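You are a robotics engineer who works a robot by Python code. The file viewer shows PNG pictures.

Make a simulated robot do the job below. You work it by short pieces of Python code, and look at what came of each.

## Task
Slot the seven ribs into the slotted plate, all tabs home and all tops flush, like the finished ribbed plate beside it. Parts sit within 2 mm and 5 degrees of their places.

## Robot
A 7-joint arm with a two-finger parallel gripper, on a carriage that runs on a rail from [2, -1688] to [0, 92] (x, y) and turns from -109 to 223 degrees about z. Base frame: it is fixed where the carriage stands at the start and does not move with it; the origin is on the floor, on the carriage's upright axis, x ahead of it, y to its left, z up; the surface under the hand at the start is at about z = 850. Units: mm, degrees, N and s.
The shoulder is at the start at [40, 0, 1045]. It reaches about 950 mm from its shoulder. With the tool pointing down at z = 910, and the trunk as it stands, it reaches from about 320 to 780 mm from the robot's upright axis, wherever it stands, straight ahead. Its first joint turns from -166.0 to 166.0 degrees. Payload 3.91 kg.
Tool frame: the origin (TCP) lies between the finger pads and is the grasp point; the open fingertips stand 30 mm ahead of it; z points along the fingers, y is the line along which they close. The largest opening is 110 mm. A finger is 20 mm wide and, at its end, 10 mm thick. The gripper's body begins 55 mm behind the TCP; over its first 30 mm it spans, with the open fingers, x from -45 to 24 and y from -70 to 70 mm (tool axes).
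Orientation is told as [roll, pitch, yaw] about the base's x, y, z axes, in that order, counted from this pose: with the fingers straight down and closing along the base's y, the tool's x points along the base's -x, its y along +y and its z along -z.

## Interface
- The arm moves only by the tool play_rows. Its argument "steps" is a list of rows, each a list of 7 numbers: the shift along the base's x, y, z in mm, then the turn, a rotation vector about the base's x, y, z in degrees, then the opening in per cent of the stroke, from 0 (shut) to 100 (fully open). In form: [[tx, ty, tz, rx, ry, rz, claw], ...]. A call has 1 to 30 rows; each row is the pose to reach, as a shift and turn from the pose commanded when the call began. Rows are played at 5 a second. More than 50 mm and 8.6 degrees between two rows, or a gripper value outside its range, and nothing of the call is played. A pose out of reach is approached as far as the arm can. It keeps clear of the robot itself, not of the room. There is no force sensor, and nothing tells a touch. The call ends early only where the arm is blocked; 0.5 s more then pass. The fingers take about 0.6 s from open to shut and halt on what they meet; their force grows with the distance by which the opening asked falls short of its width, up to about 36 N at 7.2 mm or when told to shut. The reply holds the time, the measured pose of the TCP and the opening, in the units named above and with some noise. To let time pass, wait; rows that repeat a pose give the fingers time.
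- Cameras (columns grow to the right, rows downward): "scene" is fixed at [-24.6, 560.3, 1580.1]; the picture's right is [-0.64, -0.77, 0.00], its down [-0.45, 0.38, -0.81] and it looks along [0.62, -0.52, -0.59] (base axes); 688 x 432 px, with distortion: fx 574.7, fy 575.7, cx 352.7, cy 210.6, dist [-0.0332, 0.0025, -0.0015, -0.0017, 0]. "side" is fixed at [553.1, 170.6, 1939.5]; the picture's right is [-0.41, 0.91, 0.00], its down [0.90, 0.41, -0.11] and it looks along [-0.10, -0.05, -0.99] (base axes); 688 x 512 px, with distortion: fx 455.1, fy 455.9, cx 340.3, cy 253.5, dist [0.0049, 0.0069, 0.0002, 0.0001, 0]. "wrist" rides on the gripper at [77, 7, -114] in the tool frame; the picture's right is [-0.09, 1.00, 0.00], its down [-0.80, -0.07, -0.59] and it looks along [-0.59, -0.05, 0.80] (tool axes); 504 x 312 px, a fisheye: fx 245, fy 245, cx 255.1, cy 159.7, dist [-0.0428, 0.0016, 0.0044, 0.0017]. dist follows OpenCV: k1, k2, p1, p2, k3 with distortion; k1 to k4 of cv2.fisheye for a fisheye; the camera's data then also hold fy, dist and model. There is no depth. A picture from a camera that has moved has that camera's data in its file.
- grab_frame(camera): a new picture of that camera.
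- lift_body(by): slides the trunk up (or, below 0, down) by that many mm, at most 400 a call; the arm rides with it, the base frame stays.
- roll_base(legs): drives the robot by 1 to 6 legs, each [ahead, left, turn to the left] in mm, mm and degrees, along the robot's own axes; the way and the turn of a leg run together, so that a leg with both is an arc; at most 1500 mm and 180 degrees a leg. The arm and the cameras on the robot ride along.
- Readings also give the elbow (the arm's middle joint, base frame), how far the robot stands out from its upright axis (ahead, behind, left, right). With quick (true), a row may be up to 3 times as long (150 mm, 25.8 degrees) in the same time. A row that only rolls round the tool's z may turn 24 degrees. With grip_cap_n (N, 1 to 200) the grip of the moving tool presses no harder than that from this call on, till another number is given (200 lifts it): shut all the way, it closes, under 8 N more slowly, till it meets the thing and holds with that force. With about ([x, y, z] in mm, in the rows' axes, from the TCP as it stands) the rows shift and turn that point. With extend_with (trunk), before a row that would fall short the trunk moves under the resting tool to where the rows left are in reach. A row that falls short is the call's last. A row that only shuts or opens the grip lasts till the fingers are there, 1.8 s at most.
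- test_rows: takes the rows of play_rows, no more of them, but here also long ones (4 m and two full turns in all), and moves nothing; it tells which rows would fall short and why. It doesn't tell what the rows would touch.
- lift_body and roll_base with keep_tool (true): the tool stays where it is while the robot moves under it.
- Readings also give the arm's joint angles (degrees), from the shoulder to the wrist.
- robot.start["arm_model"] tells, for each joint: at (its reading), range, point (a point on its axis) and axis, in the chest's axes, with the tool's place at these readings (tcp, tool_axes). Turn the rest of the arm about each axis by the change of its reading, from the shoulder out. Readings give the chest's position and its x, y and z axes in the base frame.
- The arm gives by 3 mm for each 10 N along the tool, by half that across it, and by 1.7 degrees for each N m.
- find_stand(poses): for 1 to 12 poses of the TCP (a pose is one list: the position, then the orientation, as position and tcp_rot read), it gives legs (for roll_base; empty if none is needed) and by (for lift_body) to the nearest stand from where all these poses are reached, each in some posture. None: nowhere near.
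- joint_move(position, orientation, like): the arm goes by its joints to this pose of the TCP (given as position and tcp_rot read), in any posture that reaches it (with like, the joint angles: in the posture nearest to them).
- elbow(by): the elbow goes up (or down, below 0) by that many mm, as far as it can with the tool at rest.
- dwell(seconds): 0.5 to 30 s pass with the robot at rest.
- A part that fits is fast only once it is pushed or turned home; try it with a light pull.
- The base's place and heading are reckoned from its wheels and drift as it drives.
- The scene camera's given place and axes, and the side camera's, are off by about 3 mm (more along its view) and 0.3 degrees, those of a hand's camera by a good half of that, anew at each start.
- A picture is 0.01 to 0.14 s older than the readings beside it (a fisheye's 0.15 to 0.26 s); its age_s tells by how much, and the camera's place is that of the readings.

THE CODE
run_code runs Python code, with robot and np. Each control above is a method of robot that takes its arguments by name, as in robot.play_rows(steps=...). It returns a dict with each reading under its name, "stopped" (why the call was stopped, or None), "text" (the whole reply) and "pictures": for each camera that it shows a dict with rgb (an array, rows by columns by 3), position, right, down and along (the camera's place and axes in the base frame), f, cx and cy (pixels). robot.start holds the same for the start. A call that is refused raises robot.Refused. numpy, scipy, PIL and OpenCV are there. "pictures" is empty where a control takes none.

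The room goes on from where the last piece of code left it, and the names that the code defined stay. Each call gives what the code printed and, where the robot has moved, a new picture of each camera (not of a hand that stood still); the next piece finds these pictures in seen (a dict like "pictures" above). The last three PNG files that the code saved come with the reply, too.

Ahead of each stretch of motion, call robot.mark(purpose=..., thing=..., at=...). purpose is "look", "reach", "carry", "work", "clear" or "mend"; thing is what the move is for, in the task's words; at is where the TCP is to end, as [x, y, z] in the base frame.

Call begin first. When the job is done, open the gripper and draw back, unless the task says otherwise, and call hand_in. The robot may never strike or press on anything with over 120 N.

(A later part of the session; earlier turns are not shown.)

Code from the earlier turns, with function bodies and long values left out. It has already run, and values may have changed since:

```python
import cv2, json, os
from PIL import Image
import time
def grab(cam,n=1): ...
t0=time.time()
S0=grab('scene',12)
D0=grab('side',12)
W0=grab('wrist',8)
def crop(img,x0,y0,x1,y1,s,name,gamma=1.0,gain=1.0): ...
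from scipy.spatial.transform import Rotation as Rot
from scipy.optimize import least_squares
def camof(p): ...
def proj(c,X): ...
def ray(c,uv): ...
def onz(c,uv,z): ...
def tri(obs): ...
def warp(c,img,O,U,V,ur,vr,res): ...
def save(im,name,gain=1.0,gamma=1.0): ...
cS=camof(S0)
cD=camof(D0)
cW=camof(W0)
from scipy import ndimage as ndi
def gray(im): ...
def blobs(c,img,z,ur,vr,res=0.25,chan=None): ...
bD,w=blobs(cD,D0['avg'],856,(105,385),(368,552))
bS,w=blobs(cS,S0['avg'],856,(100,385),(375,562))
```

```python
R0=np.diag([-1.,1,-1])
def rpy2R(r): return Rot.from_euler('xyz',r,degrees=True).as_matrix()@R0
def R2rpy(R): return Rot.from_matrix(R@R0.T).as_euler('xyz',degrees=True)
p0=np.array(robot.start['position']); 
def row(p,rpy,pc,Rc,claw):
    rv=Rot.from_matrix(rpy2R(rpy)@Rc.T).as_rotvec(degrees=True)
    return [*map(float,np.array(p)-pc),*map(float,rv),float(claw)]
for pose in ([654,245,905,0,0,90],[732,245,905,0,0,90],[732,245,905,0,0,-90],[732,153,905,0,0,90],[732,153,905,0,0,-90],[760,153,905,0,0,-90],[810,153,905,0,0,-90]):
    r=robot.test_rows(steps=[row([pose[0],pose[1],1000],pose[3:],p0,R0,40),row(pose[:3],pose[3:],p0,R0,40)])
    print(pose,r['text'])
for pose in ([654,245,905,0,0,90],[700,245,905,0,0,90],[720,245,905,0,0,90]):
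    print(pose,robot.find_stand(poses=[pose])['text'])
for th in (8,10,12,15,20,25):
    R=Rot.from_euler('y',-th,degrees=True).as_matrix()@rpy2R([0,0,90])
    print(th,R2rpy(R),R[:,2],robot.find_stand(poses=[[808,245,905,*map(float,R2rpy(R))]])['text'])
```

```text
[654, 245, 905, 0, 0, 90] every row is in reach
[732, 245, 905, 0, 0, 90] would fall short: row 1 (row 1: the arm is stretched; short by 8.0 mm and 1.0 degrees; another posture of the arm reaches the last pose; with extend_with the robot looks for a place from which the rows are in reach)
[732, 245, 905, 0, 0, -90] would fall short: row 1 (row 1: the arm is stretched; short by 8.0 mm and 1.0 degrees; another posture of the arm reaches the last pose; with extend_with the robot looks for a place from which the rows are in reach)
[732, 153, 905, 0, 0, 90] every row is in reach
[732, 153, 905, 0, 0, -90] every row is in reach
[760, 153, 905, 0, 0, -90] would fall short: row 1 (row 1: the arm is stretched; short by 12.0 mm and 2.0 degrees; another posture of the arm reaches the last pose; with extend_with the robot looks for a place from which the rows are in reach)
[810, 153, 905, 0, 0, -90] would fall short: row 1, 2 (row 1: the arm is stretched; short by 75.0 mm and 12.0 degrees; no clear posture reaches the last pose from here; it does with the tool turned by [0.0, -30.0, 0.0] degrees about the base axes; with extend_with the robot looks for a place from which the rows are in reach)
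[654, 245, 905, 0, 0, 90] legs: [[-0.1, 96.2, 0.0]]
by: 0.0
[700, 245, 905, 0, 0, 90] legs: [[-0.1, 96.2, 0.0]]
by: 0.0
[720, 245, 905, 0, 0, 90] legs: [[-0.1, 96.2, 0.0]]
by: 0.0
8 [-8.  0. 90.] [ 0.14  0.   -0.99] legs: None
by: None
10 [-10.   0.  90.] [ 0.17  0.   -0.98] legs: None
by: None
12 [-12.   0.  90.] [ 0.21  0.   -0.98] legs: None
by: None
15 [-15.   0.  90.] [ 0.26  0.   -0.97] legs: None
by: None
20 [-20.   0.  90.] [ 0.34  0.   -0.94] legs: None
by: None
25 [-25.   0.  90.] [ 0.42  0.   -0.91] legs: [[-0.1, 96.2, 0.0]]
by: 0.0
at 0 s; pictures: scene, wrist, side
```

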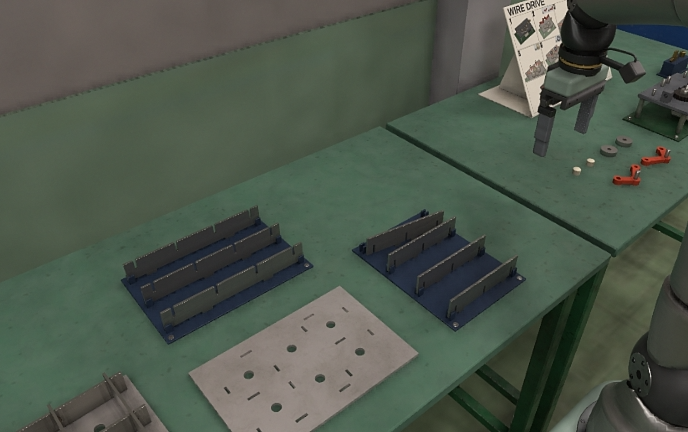

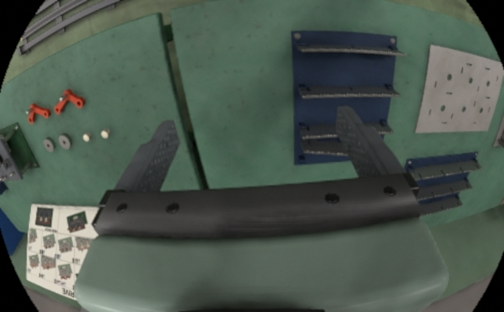

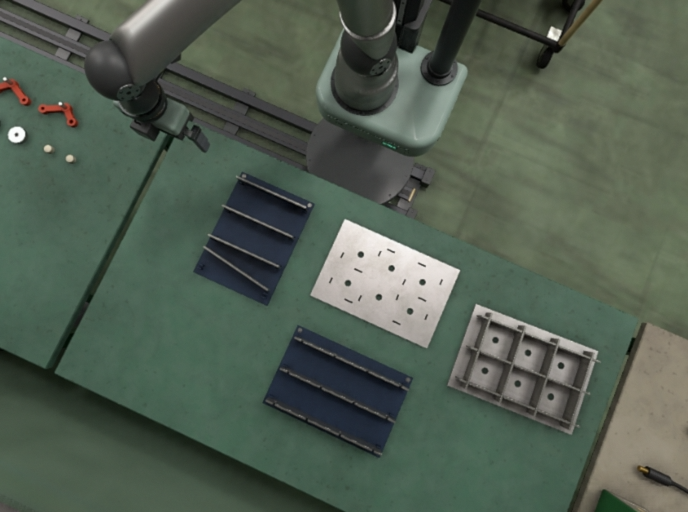

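```python
for x in (755,760,765,770):
    for z in (905,845):
        r=robot.test_rows(steps=[row([700,153,z],[0,0,90],p0,R0,40),row([x,153,z],[0,0,90],p0,R0,40)])
        print(x,z,round(np.linalg.norm([x-40,153,z+205-1045]),1),r['text'][:110])
# rough bundle: correct scene & side with shared points
def adj(c,d):
    c=dict(c); c['C']=c['C']+d[:3]; c['R']=c['R']@Rot.from_rotvec(d[3:6],degrees=True).as_matrix().T; return c
bW,w=blobs(cW,W0['avg'],856,(100,340),(365,550)); print(bW-[458,240,0,0,0])
```

```text
755 905 734.1 every row is in reach
755 845 731.2 every row is in reach
760 905 738.9 every row is in reach
760 845 736.1 every row is in reach
765 905 743.8 every row is in reach
765 845 741.0 every row is in reach
770 905 748.7 would fall short: row 2 (row 2: the arm is stretched; short by 7.0 mm and 0.0 degrees; no clear posture reache
770 845 745.9 would fall short: row 2 (row 2: the arm is stretched; short by 3.0 mm and 0.0 degrees; no clear posture reache
[[ -75.83   60.04    6.17   21.22   31.69]
 [ -75.34  -18.18    6.21   20.91   32.18]
 [ -58.2   -41.23   14.17    7.46   25.16]
 [ -38.94   77.27   13.24   14.63   68.05]
 [ -38.56   -1.31   13.38   14.39   74.48]
 [ -38.17  -80.62   13.32   13.86   76.37]
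 [ -21.29   37.71   12.79    7.96   13.56]
 [ -18.15 -120.34   13.63    6.52   17.05]
 [  -1.54   92.04    6.24   16.97   22.94]
 [  -1.14  -70.08    5.94   20.18   27.49]
 [  18.8    38.39   13.4     8.67   17.8 ]
 [  35.51   77.51   13.6    14.73   69.53]
 [  35.53   -1.36   13.3    14.53   68.41]
 [  36.12  -80.68   13.73   13.62   71.32]
 [  46.64 -119.84   13.31    6.45   14.71]
 [  55.33  -40.86   12.61    7.48   15.95]
 [  72.15   65.76    5.76   10.95    7.74]
 [  73.04  -61.26    5.9    17.68   16.33]]
at 0 s; pictures: scene, wrist, side
```

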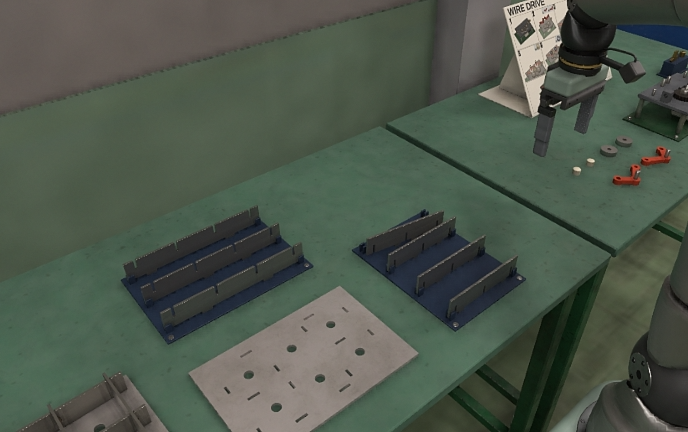

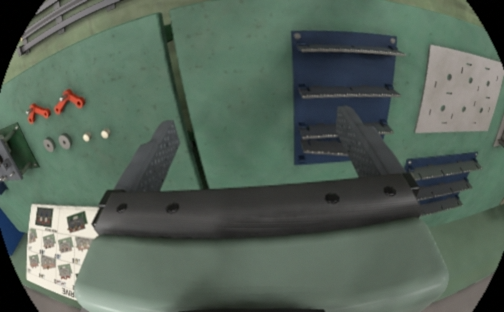

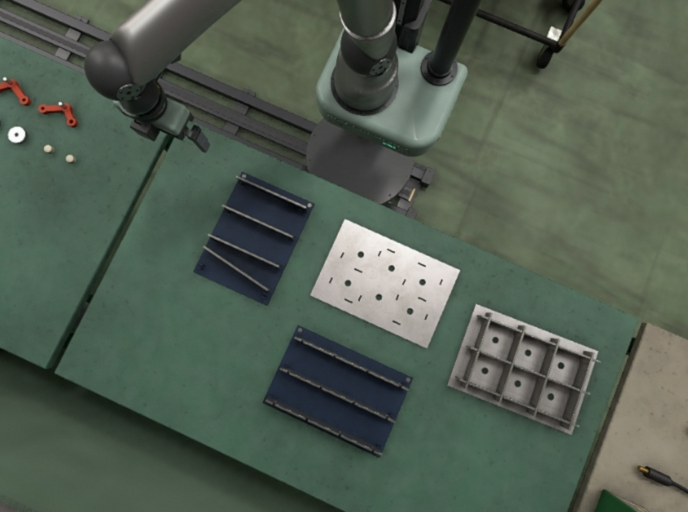

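```python
holes=np.array([[x,y] for x in(-37.5,37.5) for y in(-80,0,80)],float)
LS=np.array([(-75,-17.5),(-75,62.5),(0,-70.3),(0,95),(75,-62),(75,61.5)])
SS=np.array([(-17.6,-120),(48.7,-120),(-58.2,-40),(58.2,-40),(-20,40),(20,40),(-56.3,120),(33.8,120)])
feat=np.vstack([holes,LS,SS])
def match(b,c,ctr,lim=4):
    o=[]
    for q in b:
        if not np.isfinite(q).all(): continue
        d=np.linalg.norm(feat+ctr-q[:2],axis=1); i=d.argmin()
        if d[i]<lim: o.append((i,proj(c,[q[0],q[1],856])))
    return o
oS=match(bS,cS,[470,244]);oD=match(bD,cD,[459.6,244.4]);oW=[o for o in match(bW,cW,[457,239.5]) if o[0] not in(9,11)]
print(len(oS),len(oD),len(oW))
def cpx(x0,y0,s,X,Y): return np.array([x0+(X+.5)/s-.5,y0+(Y+.5)/s-.5])
extra=[ # screws
 {'S':cpx(115,195,7,393,996),'D':cpx(180,160,4,913,879),'W':cpx(280,20,6,1177,806)},
 {'S':cpx(115,195,7,1342,491),'D':cpx(180,160,4,480,681),'W':cpx(280,20,6,778,854)},
 {'S':cpx(345,200,7,774,873),'D':cpx(180,160,4,518,180),'W':cpx(280,20,6,677,124)},
 {'S':cpx(345,200,7,1221,547),'D':cpx(180,160,4,256,64),'W':cpx(280,20,6,104,96)}]
def plate3(pp,P):
    P=np.asarray(P,float); 
    if P.shape[-1]==2: P=np.concatenate([P,np.zeros(P.shape[:-1]+(1,))],-1)
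    return P@Rot.from_euler('z',pp[3],degrees=True).as_matrix().T+pp[:3]
def resid(x):
    cs={'S':adj(cS,x[0:6]),'D':adj(cD,x[6:12]),'W':adj(cW,x[12:18])}; pp=x[18:22]; F=plate3(pp,feat); r=[]
    for k,o,s in(('S',oS,.2),('D',oD,.15),('W',oW,.3)):
        for i,uv in o: r+=list((proj(cs[k],F[i])-uv)/s)
    for j,e in enumerate(extra):
        X=[x[22+2*j],x[23+2*j],x[30]]
        for k in e: r+=list((proj(cs[k],X)-e[k])/.3)
    r+=list(x[0:3]/4)+list(x[3:6]/.3)+list(x[6:9]/4)+list(x[9:12]/.3)+list(x[12:15]/2)+list(x[15:18]/.2)+[(pp[2]-856)/3]
    return np.array(r)
x0=np.r_[np.zeros(18),460,244,856,0,645,384,645,107,364,2,364,-175,855]
s=least_squares(resid,x0); x=s.x; print(x[:6],x[6:12],x[12:18],x[18:22],x[22:],np.sqrt(np.mean(s.fun**2)))
cS1=adj(cS,x[:6]);cD1=adj(cD,x[6:12]);cW1=adj(cW,x[12:18]);PP=x[18:22].copy()
# rib top corners
for nm,sp,dp in [('L1+',(320,825),(915,918)),('L1-',(1303,335),(459,711)),('L2+',(182,648),(861,1046)),('L2-',(1143,200),(401,834)),('L3+',(59,487),(808,1178)),('L3-',(997,75),(344,962))]:
    print(nm,tri([(cS1,cpx(115,195,7,*sp)),(cD1,cpx(180,160,4,*dp))]))
for nm,sp,dp in [('S1+',(740,705),(504,191)),('S1-',(1208,388),(224,67)),('S2+',(512,538),(454,310)),('S2-',(983,245),(168,183)),('S3+',(307,382),(399,427)),('S3-',(773,118),(112,299)),('S4+',(156,275),(354,521)),('S4-',(689,77),(94,347))]:
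    print(nm,tri([(cS1,cpx(345,200,7,*sp)),(cD1,cpx(180,160,4,*dp))]))
```

```text
19 20 16
[-2.74 -0.    1.35 -0.04  0.46 -0.03] [ 0.74  0.71 -4.12 -0.07  0.01  0.04] [ 0.5  -0.18  1.35  0.08 -0.16 -0.09] [460.37 243.54 854.52   0.11] [ 643.43  382.29  644.96  106.01  364.61    1.18  365.21 -175.07  852.96] 0.49426119126213985
L1+ (array([658.59, 383.32, 899.62]), [array([0.03, 0.  ]), array([0.01, 0.02])])
L1- (array([661.07, 105.08, 896.55]), [array([-0.31,  0.02]), array([-0.13, -0.22])])
L2+ (array([733.54, 383.67, 899.58]), [array([0.16, 0.  ]), array([0.08, 0.1 ])])
L2- (array([735.88, 104.77, 896.75]), [array([ 0.01, -0.  ]), array([0.  , 0.01])])
L3+ (array([808.44, 384.41, 899.84]), [array([-0.28, -0.01]), array([-0.14, -0.18])])
L3- (array([810.96, 105.19, 897.32]), [array([-0.28,  0.01]), array([-0.13, -0.22])])
S1+ (array([381.24,   3.04, 897.95]), [array([-0.28,  0.04]), array([-0.09, -0.19])])
S1- (array([ 381.78, -177.89,  895.63]), [array([-0.24,  0.05]), array([-0.07, -0.18])])
S2+ (array([455.9 ,   5.69, 899.22]), [array([-0.79,  0.11]), array([-0.26, -0.54])])
S2- (array([ 457.27, -177.36,  896.48]), [array([-0.46,  0.09]), array([-0.16, -0.35])])
S3+ (array([530.03,   5.97, 900.58]), [array([-0.73,  0.09]), array([-0.27, -0.51])])
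S3- (array([ 532.07, -176.49,  896.36]), [array([-0.24,  0.04]), array([-0.09, -0.19])])
S4+ (array([589.15,   5.52, 898.49]), [array([-0.51,  0.06]), array([-0.2 , -0.37])])
S4- (array([ 561.45, -173.82,  895.19]), [array([-0.18,  0.03]), array([-0.07, -0.14])])
at 0 s; pictures: none, as the robot has not moved
```

```python
def ribview(c,img,A,B,hl,res=0.2,off=2,zr=(905,842),gain=2.0,ticks=True):
    A=np.array(A,float);B=np.array(B,float);M=(A+B)/2;U=(A-B)/np.linalg.norm(A-B);N=np.array([U[1],-U[0]])
    if N@(c['C'][:2]-M)<0:N=-N
    M=M+off*N
    w=warp(c,img,[M[0],M[1],0],[U[0],U[1],0],[0,0,1],(-hl,hl),zr,res)*gain
    w=np.clip(w,0,255).astype(np.uint8).copy()
    if ticks:
        for u in range(-int(hl)//10*10,int(hl)+1,10):
            X=int(round((u+hl)/res)); cv2.line(w,(X,w.shape[0]-8),(X,w.shape[0]),(255,255,0),1)
            if u%20==0: cv2.putText(w,str(u),(X-12,w.shape[0]-10),0,0.4,(255,255,0),1)
        for z in range(850,901,10):
            Y=int(round((zr[0]-z)/res)); cv2.line(w,(0,Y),(8,Y),(255,255,0),1); cv2.putText(w,str(z),(10,Y+4),0,0.4,(255,255,0),1)
    return w
Lr={'L1':([659.2,383.5],[660,104.5]),'L2':([734.2,383.9],[735,104.5]),'L3':([809.2,384.3],[810,105])}
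Sr={'S1':([381.2,3.5],[381.6,-177]),'S2':([456.2,4],[456.6,-176.8]),'S3':([531,4.3],[531.6,-176.5]),'S4':([589.3,5],[561.3,-174])}
Image.fromarray(np.vstack([ribview(cS1,S0['avg'],*v,150) for v in Lr.values()])).save('a.png')
Image.fromarray(np.vstack([ribview(cS1,S0['avg'],*v,100,gain=2.3) for v in Sr.values()])).save('b.png')
Image.fromarray(np.vstack([ribview(cW1,W0['avg'],*v,100,gain=2.3) for v in Sr.values()])).save('c.png')
```

```text
at 0 s; pictures: a.png, b.png, c.png
```

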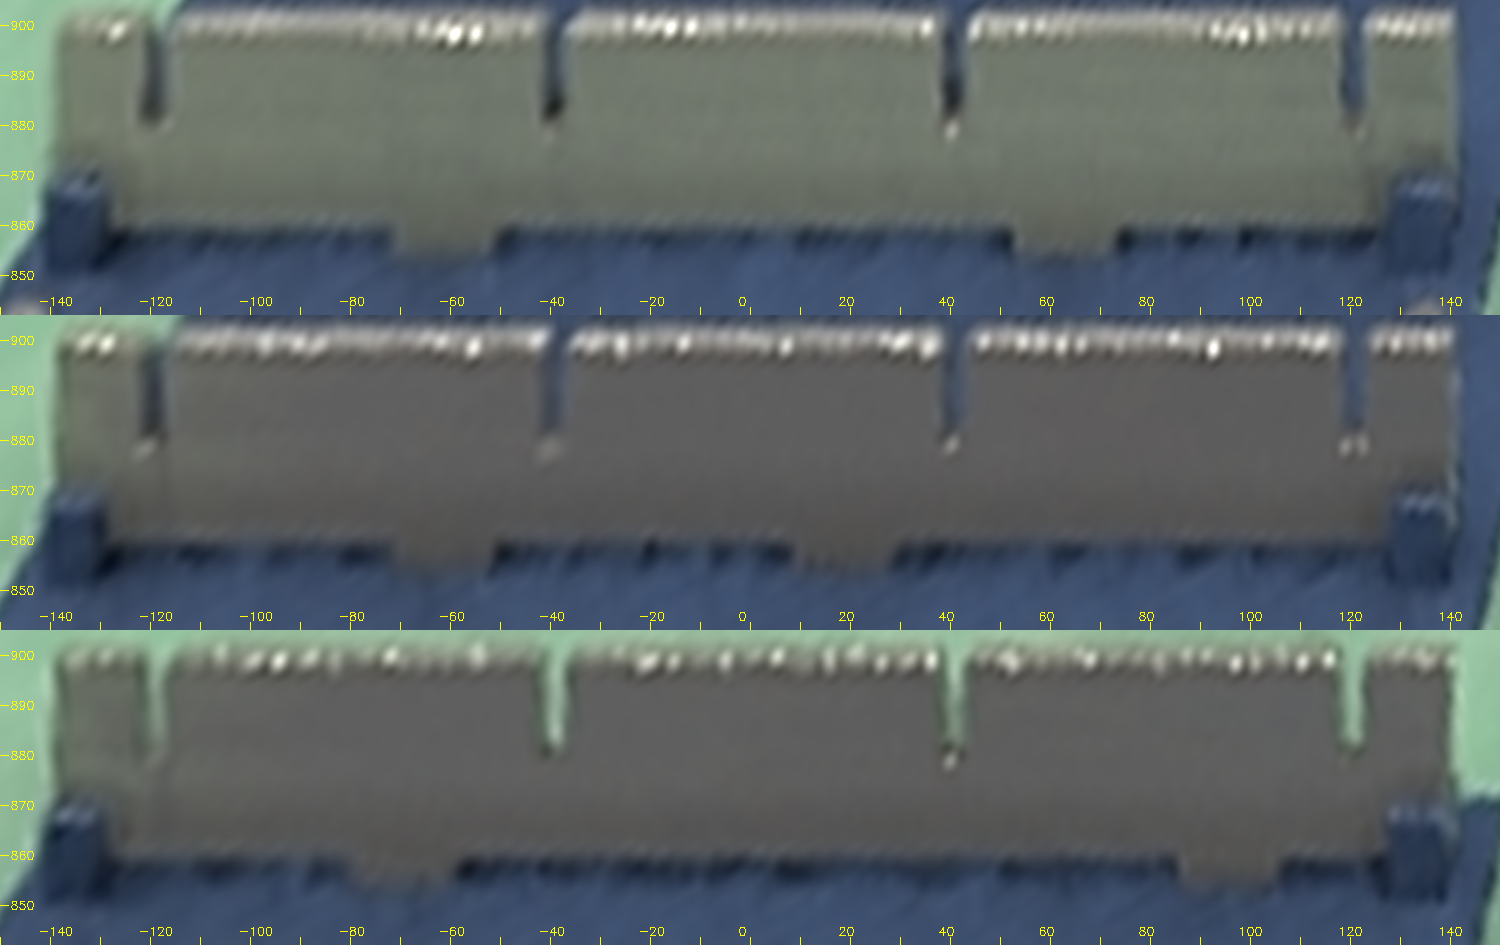

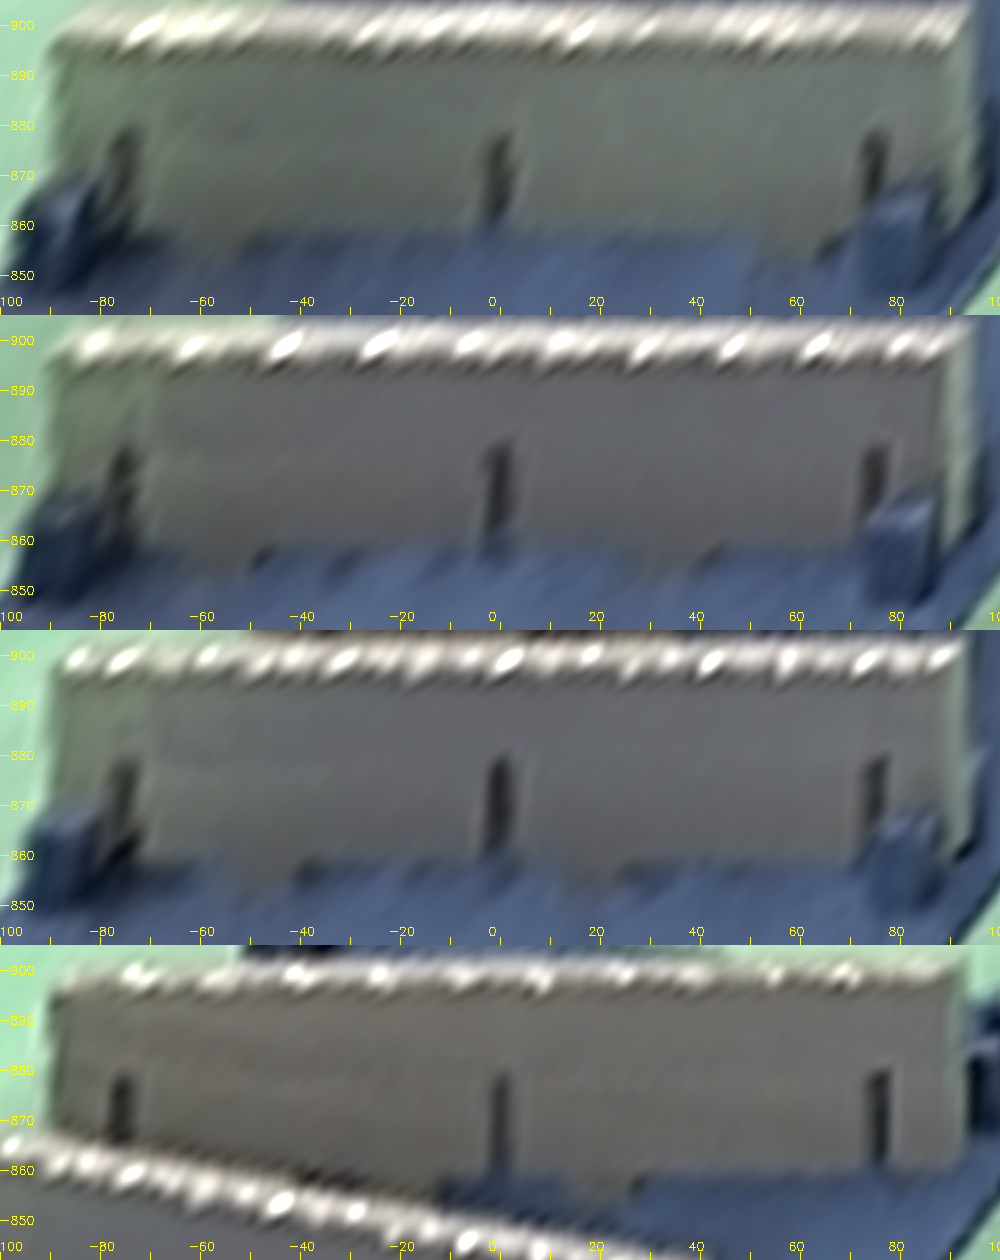

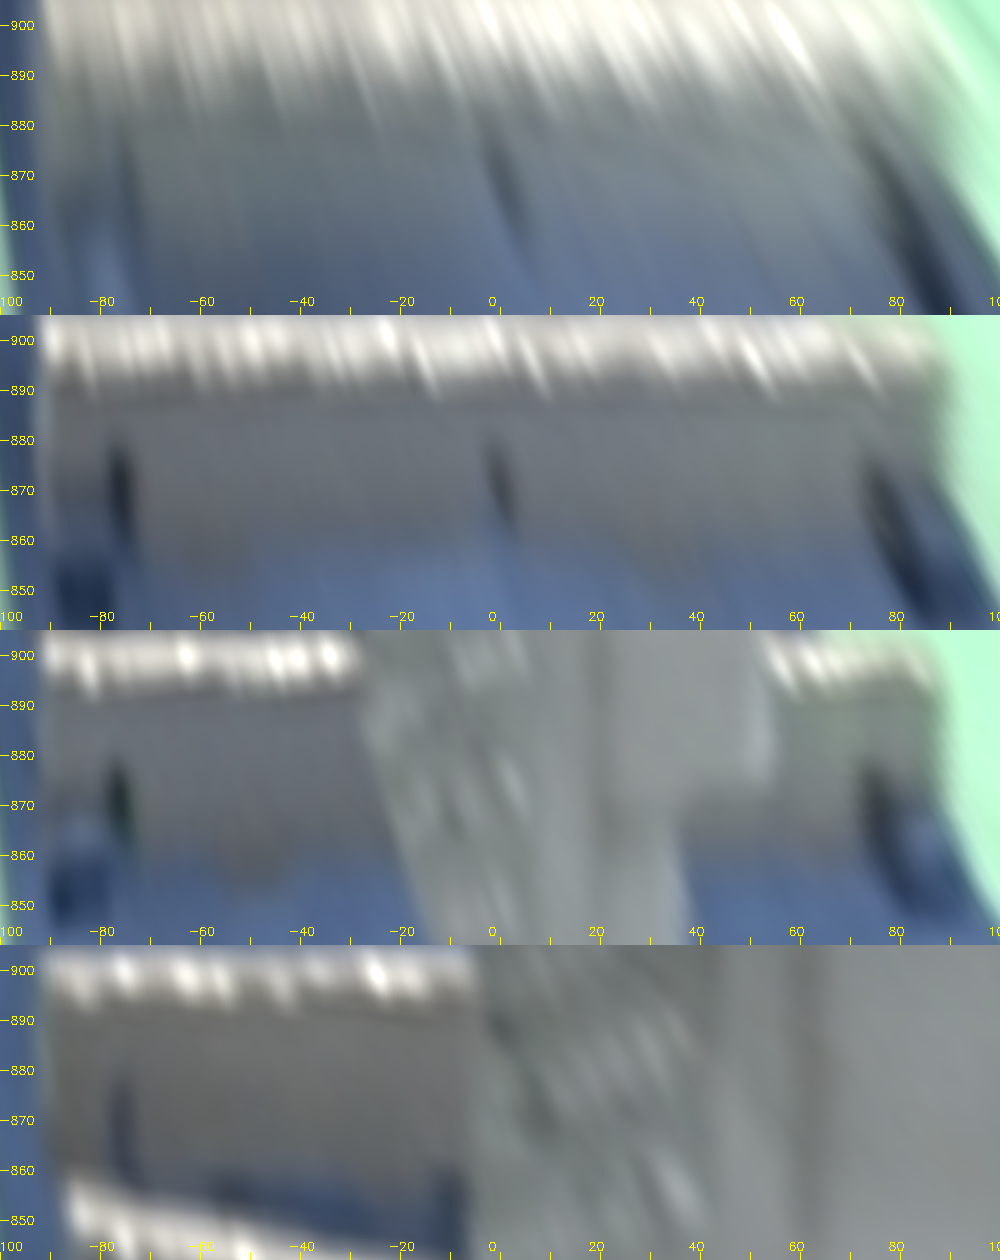

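```python
ims=[]
for c,im,g in((cS1,S0['avg'],3),(cD1,D0['avg'],2.5),(cW1,W0['avg'],2.5)):
    rowi=[]
    for yc in(-171,-3):
        rowi.append(warp(c,im,[606.5,yc,868],[0,1,0],[1,0,0],(-20,20),(-20,20),0.1)*g)
    ims.append(np.vstack(rowi))
save(np.hstack(ims),'a.png')
crop(S0['avg'],352,232,376,258,36,'b.png',0.9,3.0)
crop(S0['avg'],0,365,180,432,8,'c.png',0.9,1.5)
```

```text
at 0 s; pictures: a.png, b.png, c.png
```

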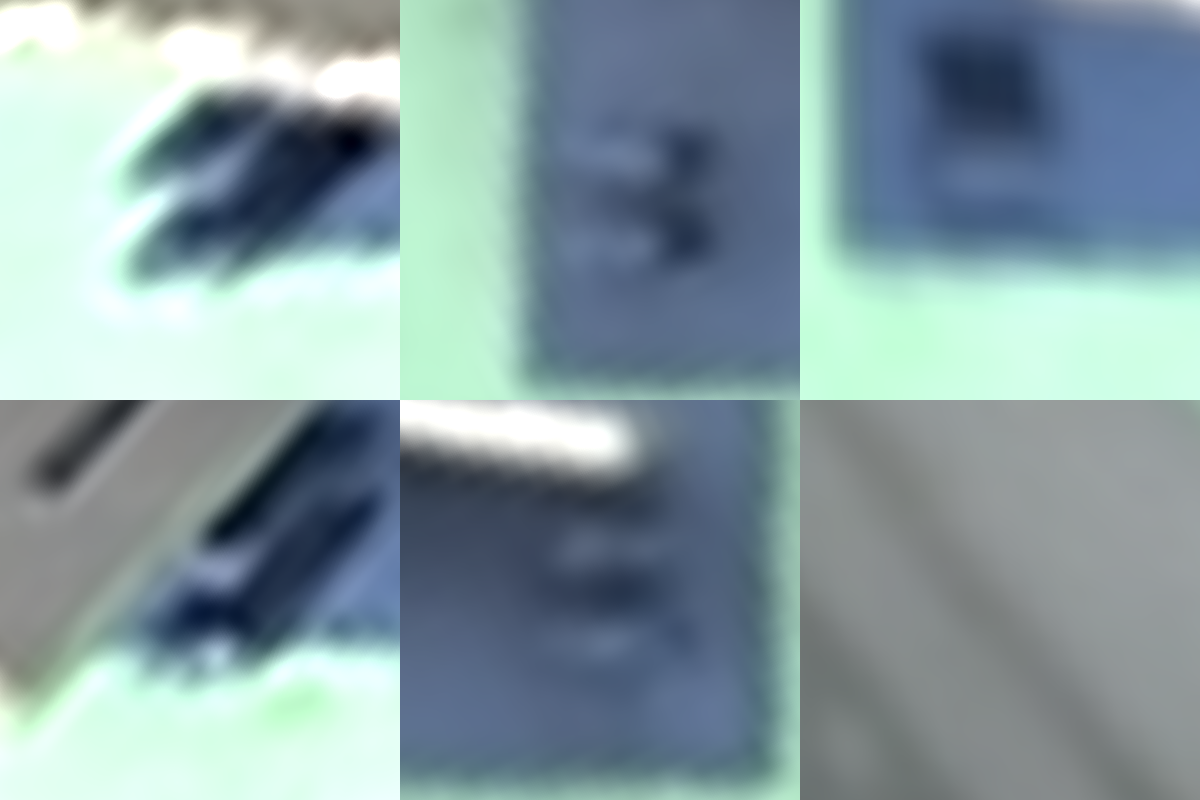

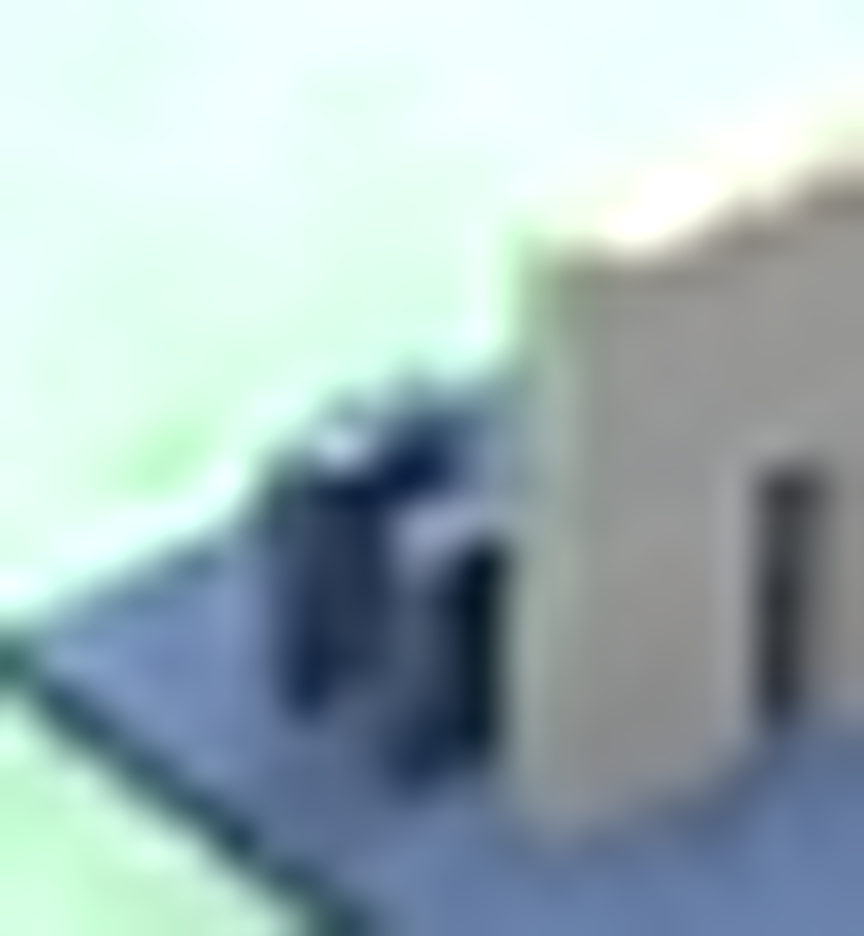

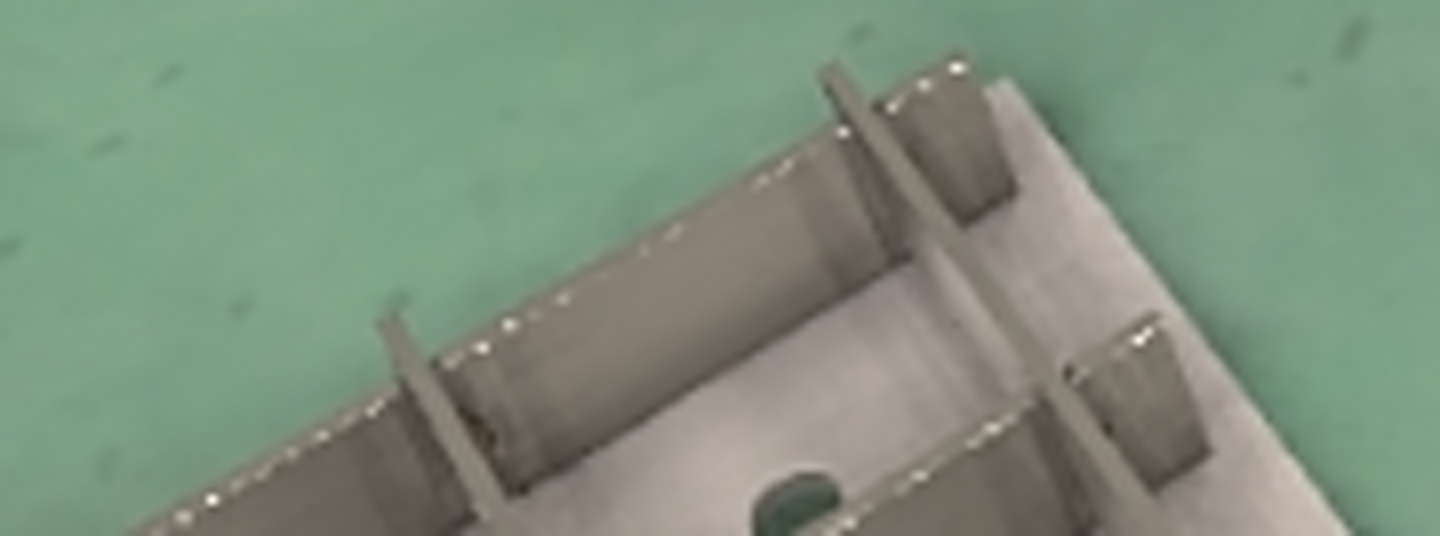

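```python
ps=[robot.grab_frame(camera='wrist')['pictures']['wrist'] for i in range(6)]
for p in ps: print(p['position'],p['along']*1000,p['right']*1000,p['age_s'], p['rgb'].mean())
from scipy.spatial.transform import Slerp
def path(way,vmax=42.,wmax=7.8,blend=25.,acc=14.,vend=None):
    """way: list of (pos,R,claw); gives smooth samples (5 Hz), corners rounded"""
    P=[np.array(w[0],float) for w in way];Rs=Rot.from_matrix([w[1] for w in way]);Cl=[w[2] for w in way]
    seg=[max(np.linalg.norm(P[i+1]-P[i]),np.degrees((Rs[i+1]*Rs[i].inv()).magnitude())*vmax/wmax,1e-3) for i in range(len(P)-1)]
    s=np.r_[0,np.cumsum(seg)];L=s[-1];sl=Slerp(s,Rs)
    def at(u):
        h=min(blend,u,L-u); us=np.clip(u+np.linspace(-h,h,21),0,L)
        return np.array([np.interp(us,s,[p[k] for p in P]).mean() for k in range(3)]),sl(us).mean().as_matrix(),float(np.interp(u,s,Cl))
    for n in range(1,200):
        k=np.arange(n); v=np.minimum(np.minimum(vmax,acc*(k+0.7)),(vend or acc)*(n-1-k+0.5))
        if v.sum()>=L: break
    u=np.minimum(np.cumsum(v)*L/v.sum(),L)
    return [at(a) for a in u]
def torows(S,pc,Rc):
    return [[*map(float,p-pc),*map(float,Rot.from_matrix(R@Rc.T).as_rotvec(degrees=True)),float(c)] for p,R,c in S]
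LOG=[]
def play(S,**kw):
    global CP,CR,CC,last
    for i in range(0,len(S),30):
        part=S[i:i+30]
        last=robot.play_rows(steps=torows(part,CP,CR),**kw)
        CP,CR,CC=np.array(part[-1][0]),part[-1][1],part[-1][2]
        LOG.append((CP.copy(),R2rpy(CR),last['position'],last['tcp_rot'],last['gripper_width'],last['stopped']))
        print(len(part),'rows; cmd',CP,R2rpy(CR),'| read',last['position'],last['tcp_rot'],'w',last['gripper_width'],'stopped',last['stopped'],'t',last['t'])
        if last['stopped']: print(last['text']); return False
    return True
S=path([(p0+[0,0,70],R0,100),([620,130,1010],rpy2R([0,0,80]),40),([660,152,960],rpy2R([0,0,90]),30)])
print(len(S)); print(np.array(torows(S,p0+[0,0,70],R0)))
```

```text
[ 309.9 -237.2 1248. ] [ 592.9  -53.7 -803.5] [ 88.7 996.1  -1.1] 0.189 95.0727386039886
[ 309.9 -237.2 1248. ] [ 592.9  -53.7 -803.5] [ 88.7 996.1  -1.1] 0.189 84.6769625050875
[ 309.9 -237.2 1248. ] [ 592.9  -53.7 -803.5] [ 88.7 996.1  -1.1] 0.189 87.7994272317189
[ 309.9 -237.2 1248. ] [ 592.9  -53.7 -803.5] [ 88.7 996.1  -1.1] 0.189 86.56010251322752
[ 309.9 -237.2 1248. ] [ 592.9  -53.7 -803.5] [ 88.7 996.1  -1.1] 0.189 96.23301621218287
[ 309.9 -237.2 1248. ] [ 592.9  -53.7 -803.5] [ 88.7 996.1  -1.1] 0.189 84.58705569122236
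16
[[   4.7     7.55   -3.94    0.      0.      1.61   98.79]
 [  16.12   25.87  -13.52    0.      0.      5.53   95.85]
 [  34.25   54.98  -28.73    0.      0.     11.75   91.19]
 [  54.39   87.33  -45.62    0.      0.     18.66   86.01]
 [  74.54  119.67  -62.52    0.      0.     25.57   80.82]
 [  94.68  152.01  -79.42    0.      0.     32.48   75.64]
 [ 114.83  184.36  -96.32    0.      0.     39.39   70.46]
 [ 134.98  216.7  -113.21    0.      0.     46.3    65.27]
 [ 155.12  249.05 -130.11    0.      0.     53.21   60.09]
 [ 175.27  281.39 -147.01    0.      0.     60.13   54.91]
 [ 195.41  313.73 -163.91    0.      0.     67.04   49.72]
 [ 215.56  346.08 -180.8     0.      0.     73.95   44.54]
 [ 236.71  374.18 -200.83    0.      0.     80.69   39.23]
 [ 256.78  387.37 -225.08    0.      0.     85.9    34.1 ]
 [ 269.1   394.14 -240.47    0.      0.     88.97   31.03]
 [ 273.2   396.4  -245.6     0.      0.     90.     30.  ]]
at 0 s; pictures: none, as the robot has not moved
```

```python
robot.mark(purpose='reach',thing='first long rib',at=[660,244,898])
r1=robot.roll_base(legs=[[0,96,0]]); print(r1['text'])
r2=robot.lift_body(by=65,keep_tool=True); print(r2['text'])
```

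```text
t: 1.3
position: [387.3, -152.5, 1134.5]
tcp_rot: [0.0, -0.1, 0.0]
gripper_width: 110.0
joint angles: [38.3, 5.3, 3.3, 103.5, -0.3, 71.2, -34.9]
elbow: [99.9, 51.1, 1419.8]
trunk travel left (down, up): [-490.0, 100.0]
robot x, y, heading: [0.7, 96.4, 0.0]
stands out: [442.0, 209.0, 244.0, 1992.0]
chest position: [0.7, 94.6, 1044.5]
chest axes: [[1.0, 0.0, 0.0], [0.0, 1.0, -0.0001], [0.0, 0.0001, 1.0]]
t: 3.0
position: [387.1, -152.3, 1134.2]
tcp_rot: [0.0, -0.1, 0.0]
gripper_width: 110.0
joint angles: [38.2, 8.2, 3.2, 110.5, -0.5, 61.4, -34.8]
elbow: [111.3, 39.5, 1478.7]
trunk travel left (down, up): [-555.0, 35.0]
robot x, y, heading: [0.7, 96.9, 0.0]
stands out: [444.0, 209.0, 243.0, 1993.0]
chest position: [-1.1, 94.6, 1107.0]
chest axes: [[1.0, 0.0, 0.0], [0.0, 1.0, 0.0], [0.0, 0.0, 1.0]]
at 3 s; pictures: scene, wrist, side
```

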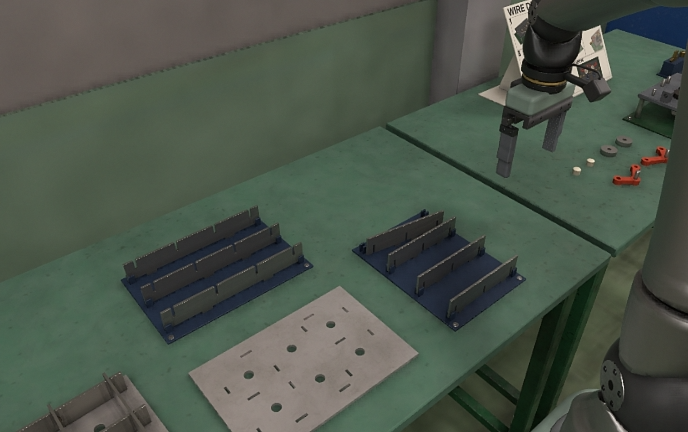

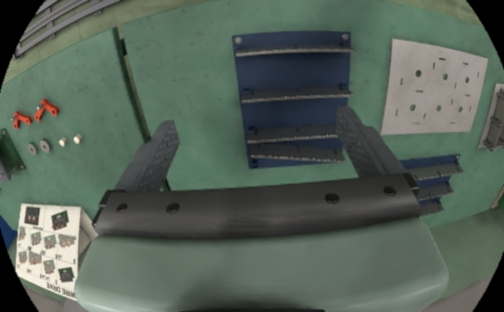

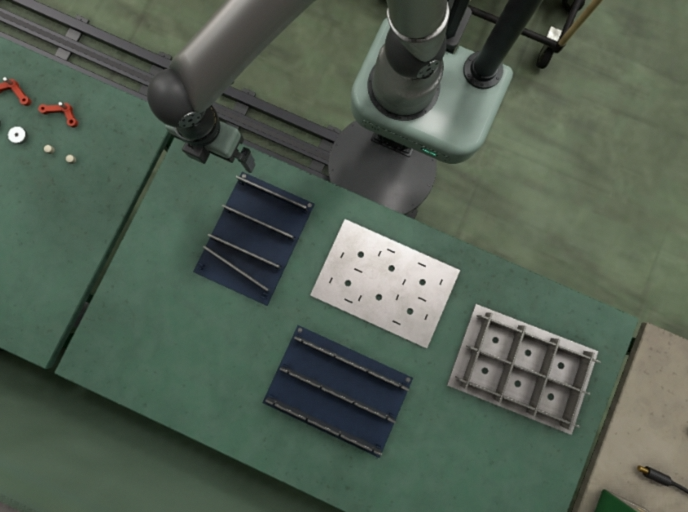

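```python
def grabn(cam,n=6):
    p=grab(cam,n); m=np.array([i.mean() for i in p['ims']])
    p['avg']=np.mean([i*m.mean()/a for i,a in zip(p['ims'],m)],0); del p['ims']; return p
VIEWS={}
def snap(name,n=6,fixed=False):
    p=grabn('wrist',n); p['CP']=CP.copy();p['CR']=CR.copy();p['pos']=np.array(last['position']);p['rot']=np.array(last['tcp_rot']);p['q']=last['joint angles']
    if fixed: p['S']=grabn('scene',3)['avg']; p['D']=grabn('side',3)['avg']
    VIEWS[name]=p; return p
last=r2; CP=np.array([387.1,-152.4,1134.5]);CR=rpy2R([0,-0.05,0]);CC=100
snap('w1',fixed=True)
S=path([(CP,CR,100),([645,222,985],rpy2R([0,0,85]),32),([659.6,244,942],rpy2R([0,0,90.1]),27)])
print(robot.test_rows(steps=torows(S,CP,CR))['text'])
play(S); print(last['text'])
v=snap('L1h',fixed=True); crop(v['avg'],0,0,504,312,3,'a.png',0.8,1.3)
```

```text
every row is in reach
16 rows; cmd [659.6 244.  942. ] [ 0.   0.  90.1] | read [660.3, 246.0, 942.1] [0.0, 0.2, 89.9] w 29.8 stopped None t 6.7
t: 6.7
position: [660.3, 246.0, 942.1]
tcp_rot: [0.0, 0.2, 89.9]
gripper_width: 29.8
joint angles: [-0.3, 53.4, 23.9, 73.0, -22.7, 58.4, -62.4]
elbow: [363.2, 111.5, 1305.7]
joints allow a turn about the tool's z of: [280.0, -130.0]
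trunk travel left (down, up): [-555.0, 35.0]
robot x, y, heading: [0.7, 96.9, 0.0]
stands out: [716.0, 209.0, 243.0, 1993.0]
chest position: [-1.1, 94.6, 1107.0]
chest axes: [[1.0, 0.0, 0.0001], [0.0, 1.0, 0.0], [-0.0001, 0.0, 1.0]]
at 7 s; pictures: scene, wrist, side, a.png
```

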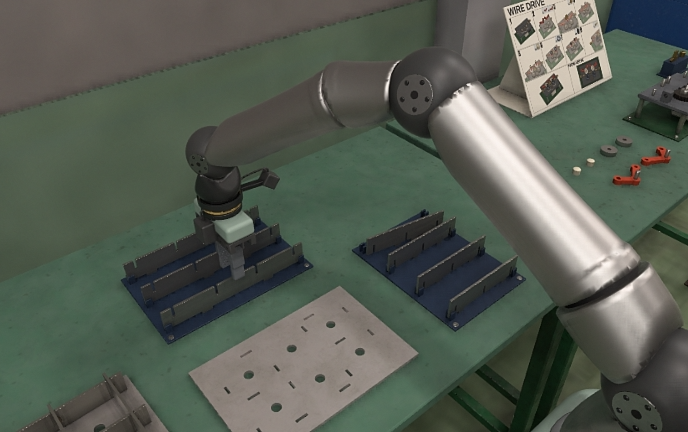

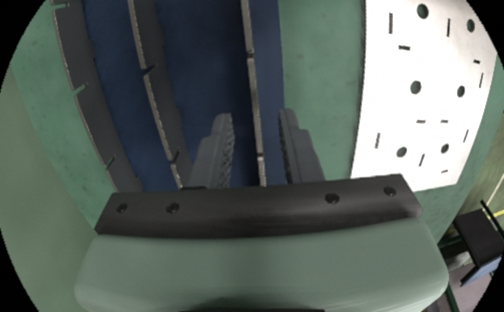

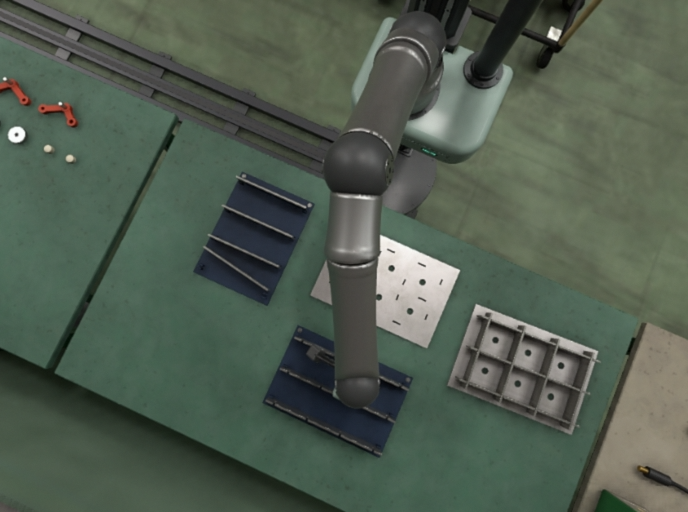

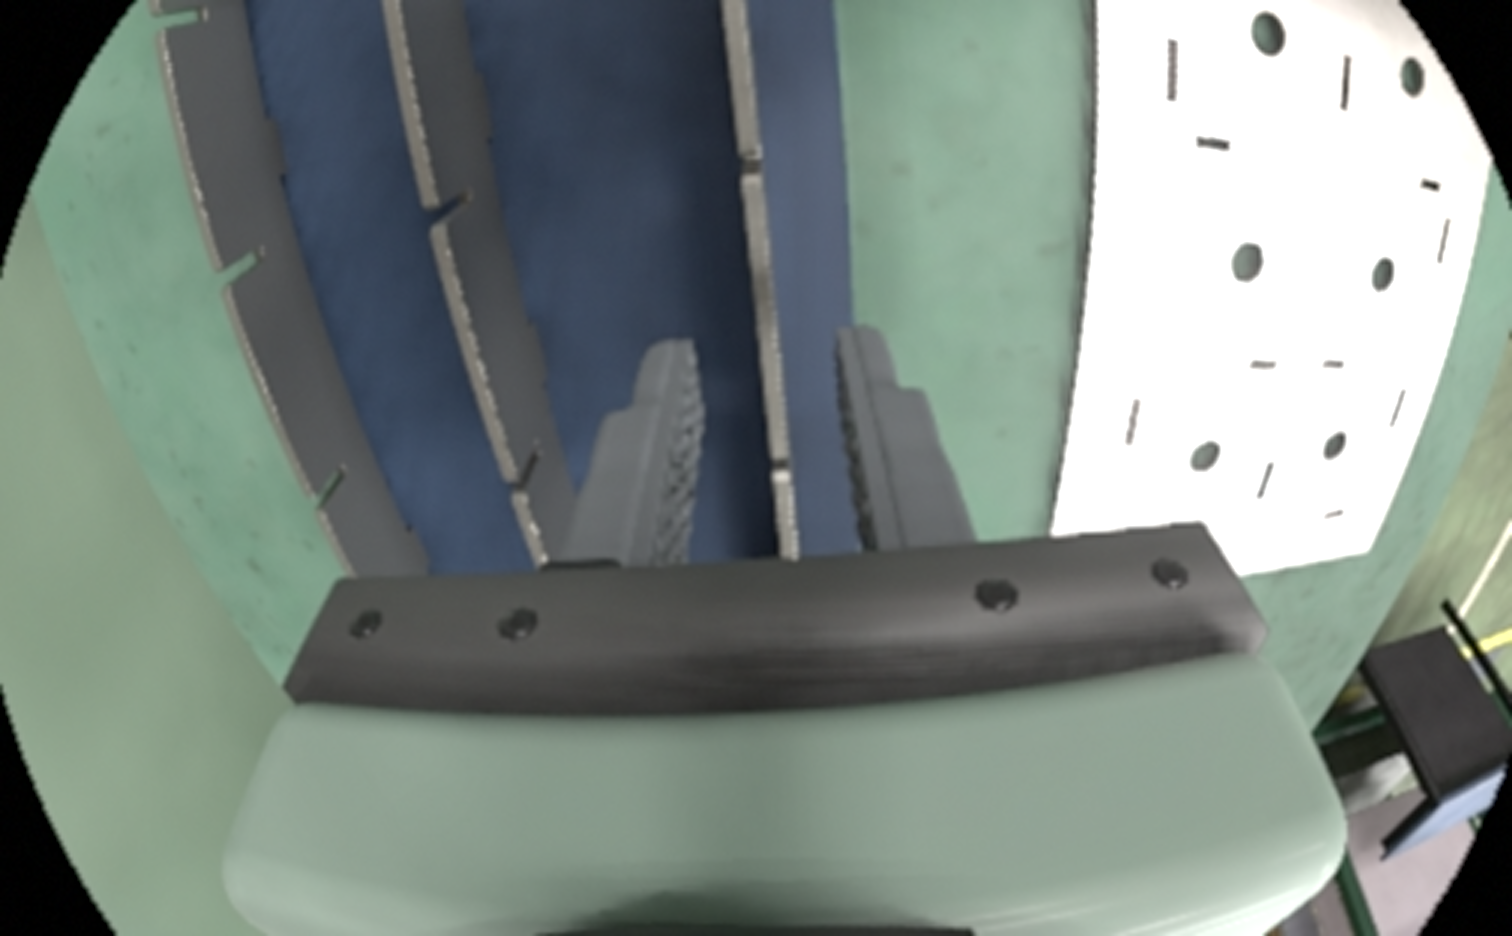

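```python
def mount_of(p):
    R=rpy2R(p['rot']); c=camof(p); return (c['C']-p['pos'])@R, c['R']@R
for k,p in VIEWS.items(): print(k,*mount_of(p))
Ms=[mount_of(p) for p in VIEWS.values()]
cT=dict(cW); cT['C']=np.mean([m[0] for m in Ms],0); cT['R']=Rot.from_matrix([m[1] for m in Ms]).mean().as_matrix()
def grid(w,ur,vr,res,du=10,dv=10,col=(255,255,0),lines=False):
    w=np.clip(w,0,255).astype(np.uint8).copy()
    su=np.sign(ur[1]-ur[0]);sv=np.sign(vr[1]-vr[0])
    for u in np.arange(np.ceil(min(ur)/du)*du,max(ur),du):
        X=int(round((u-ur[0])*su/res)); cv2.line(w,(X,0),(X,w.shape[0] if lines else 8),col,1); cv2.putText(w,'%g'%u,(X-10,20),0,0.4,col,1)
    for u in np.arange(np.ceil(min(vr)/dv)*dv,max(vr),dv):
        Y=int(round((u-vr[0])*sv/res)); cv2.line(w,(0,Y),(w.shape[1] if lines else 8,Y),col,1); cv2.putText(w,'%g'%u,(10,Y+4),0,0.4,col,1)
    return w
a=grid(warp(cT,v['avg'],[10,0,0],[0,1,0],[0,0,1],(-75,75),(40,-40),0.125)*1.6,(-75,75),(40,-40),0.125,5,5)
b=grid(warp(cT,VIEWS['w1']['avg'],[10,0,0],[0,1,0],[0,0,1],(-75,75),(40,-40),0.125)*1.6,(-75,75),(40,-40),0.125,5,5)
Image.fromarray(np.vstack([a,b])).save('a.png')
c=camof(v)
Image.fromarray(grid(warp(c,v['avg'],[0,0,898.5],[0,1,0],[1,0,0],(100,310),(640,830),0.16)*1.6,(100,310),(640,830),0.16)).save('b.png')
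Image.fromarray(grid(warp(c,v['avg'],[0,0,855.5],[0,1,0],[1,0,0],(100,400),(350,650),0.25),(100,400),(350,650),0.25,col=(255,0,0))).save('c.png')
```

```text
w1 [  76.3     7.8  -114.83] [[-0.09  1.   -0.  ]
 [-0.8  -0.07 -0.59]
 [-0.59 -0.05  0.81]]
L1h [  74.91    6.77 -114.24] [[-0.09  1.   -0.  ]
 [-0.8  -0.07 -0.6 ]
 [-0.59 -0.05  0.8 ]]
at 7 s; pictures: a.png, b.png, c.png
```

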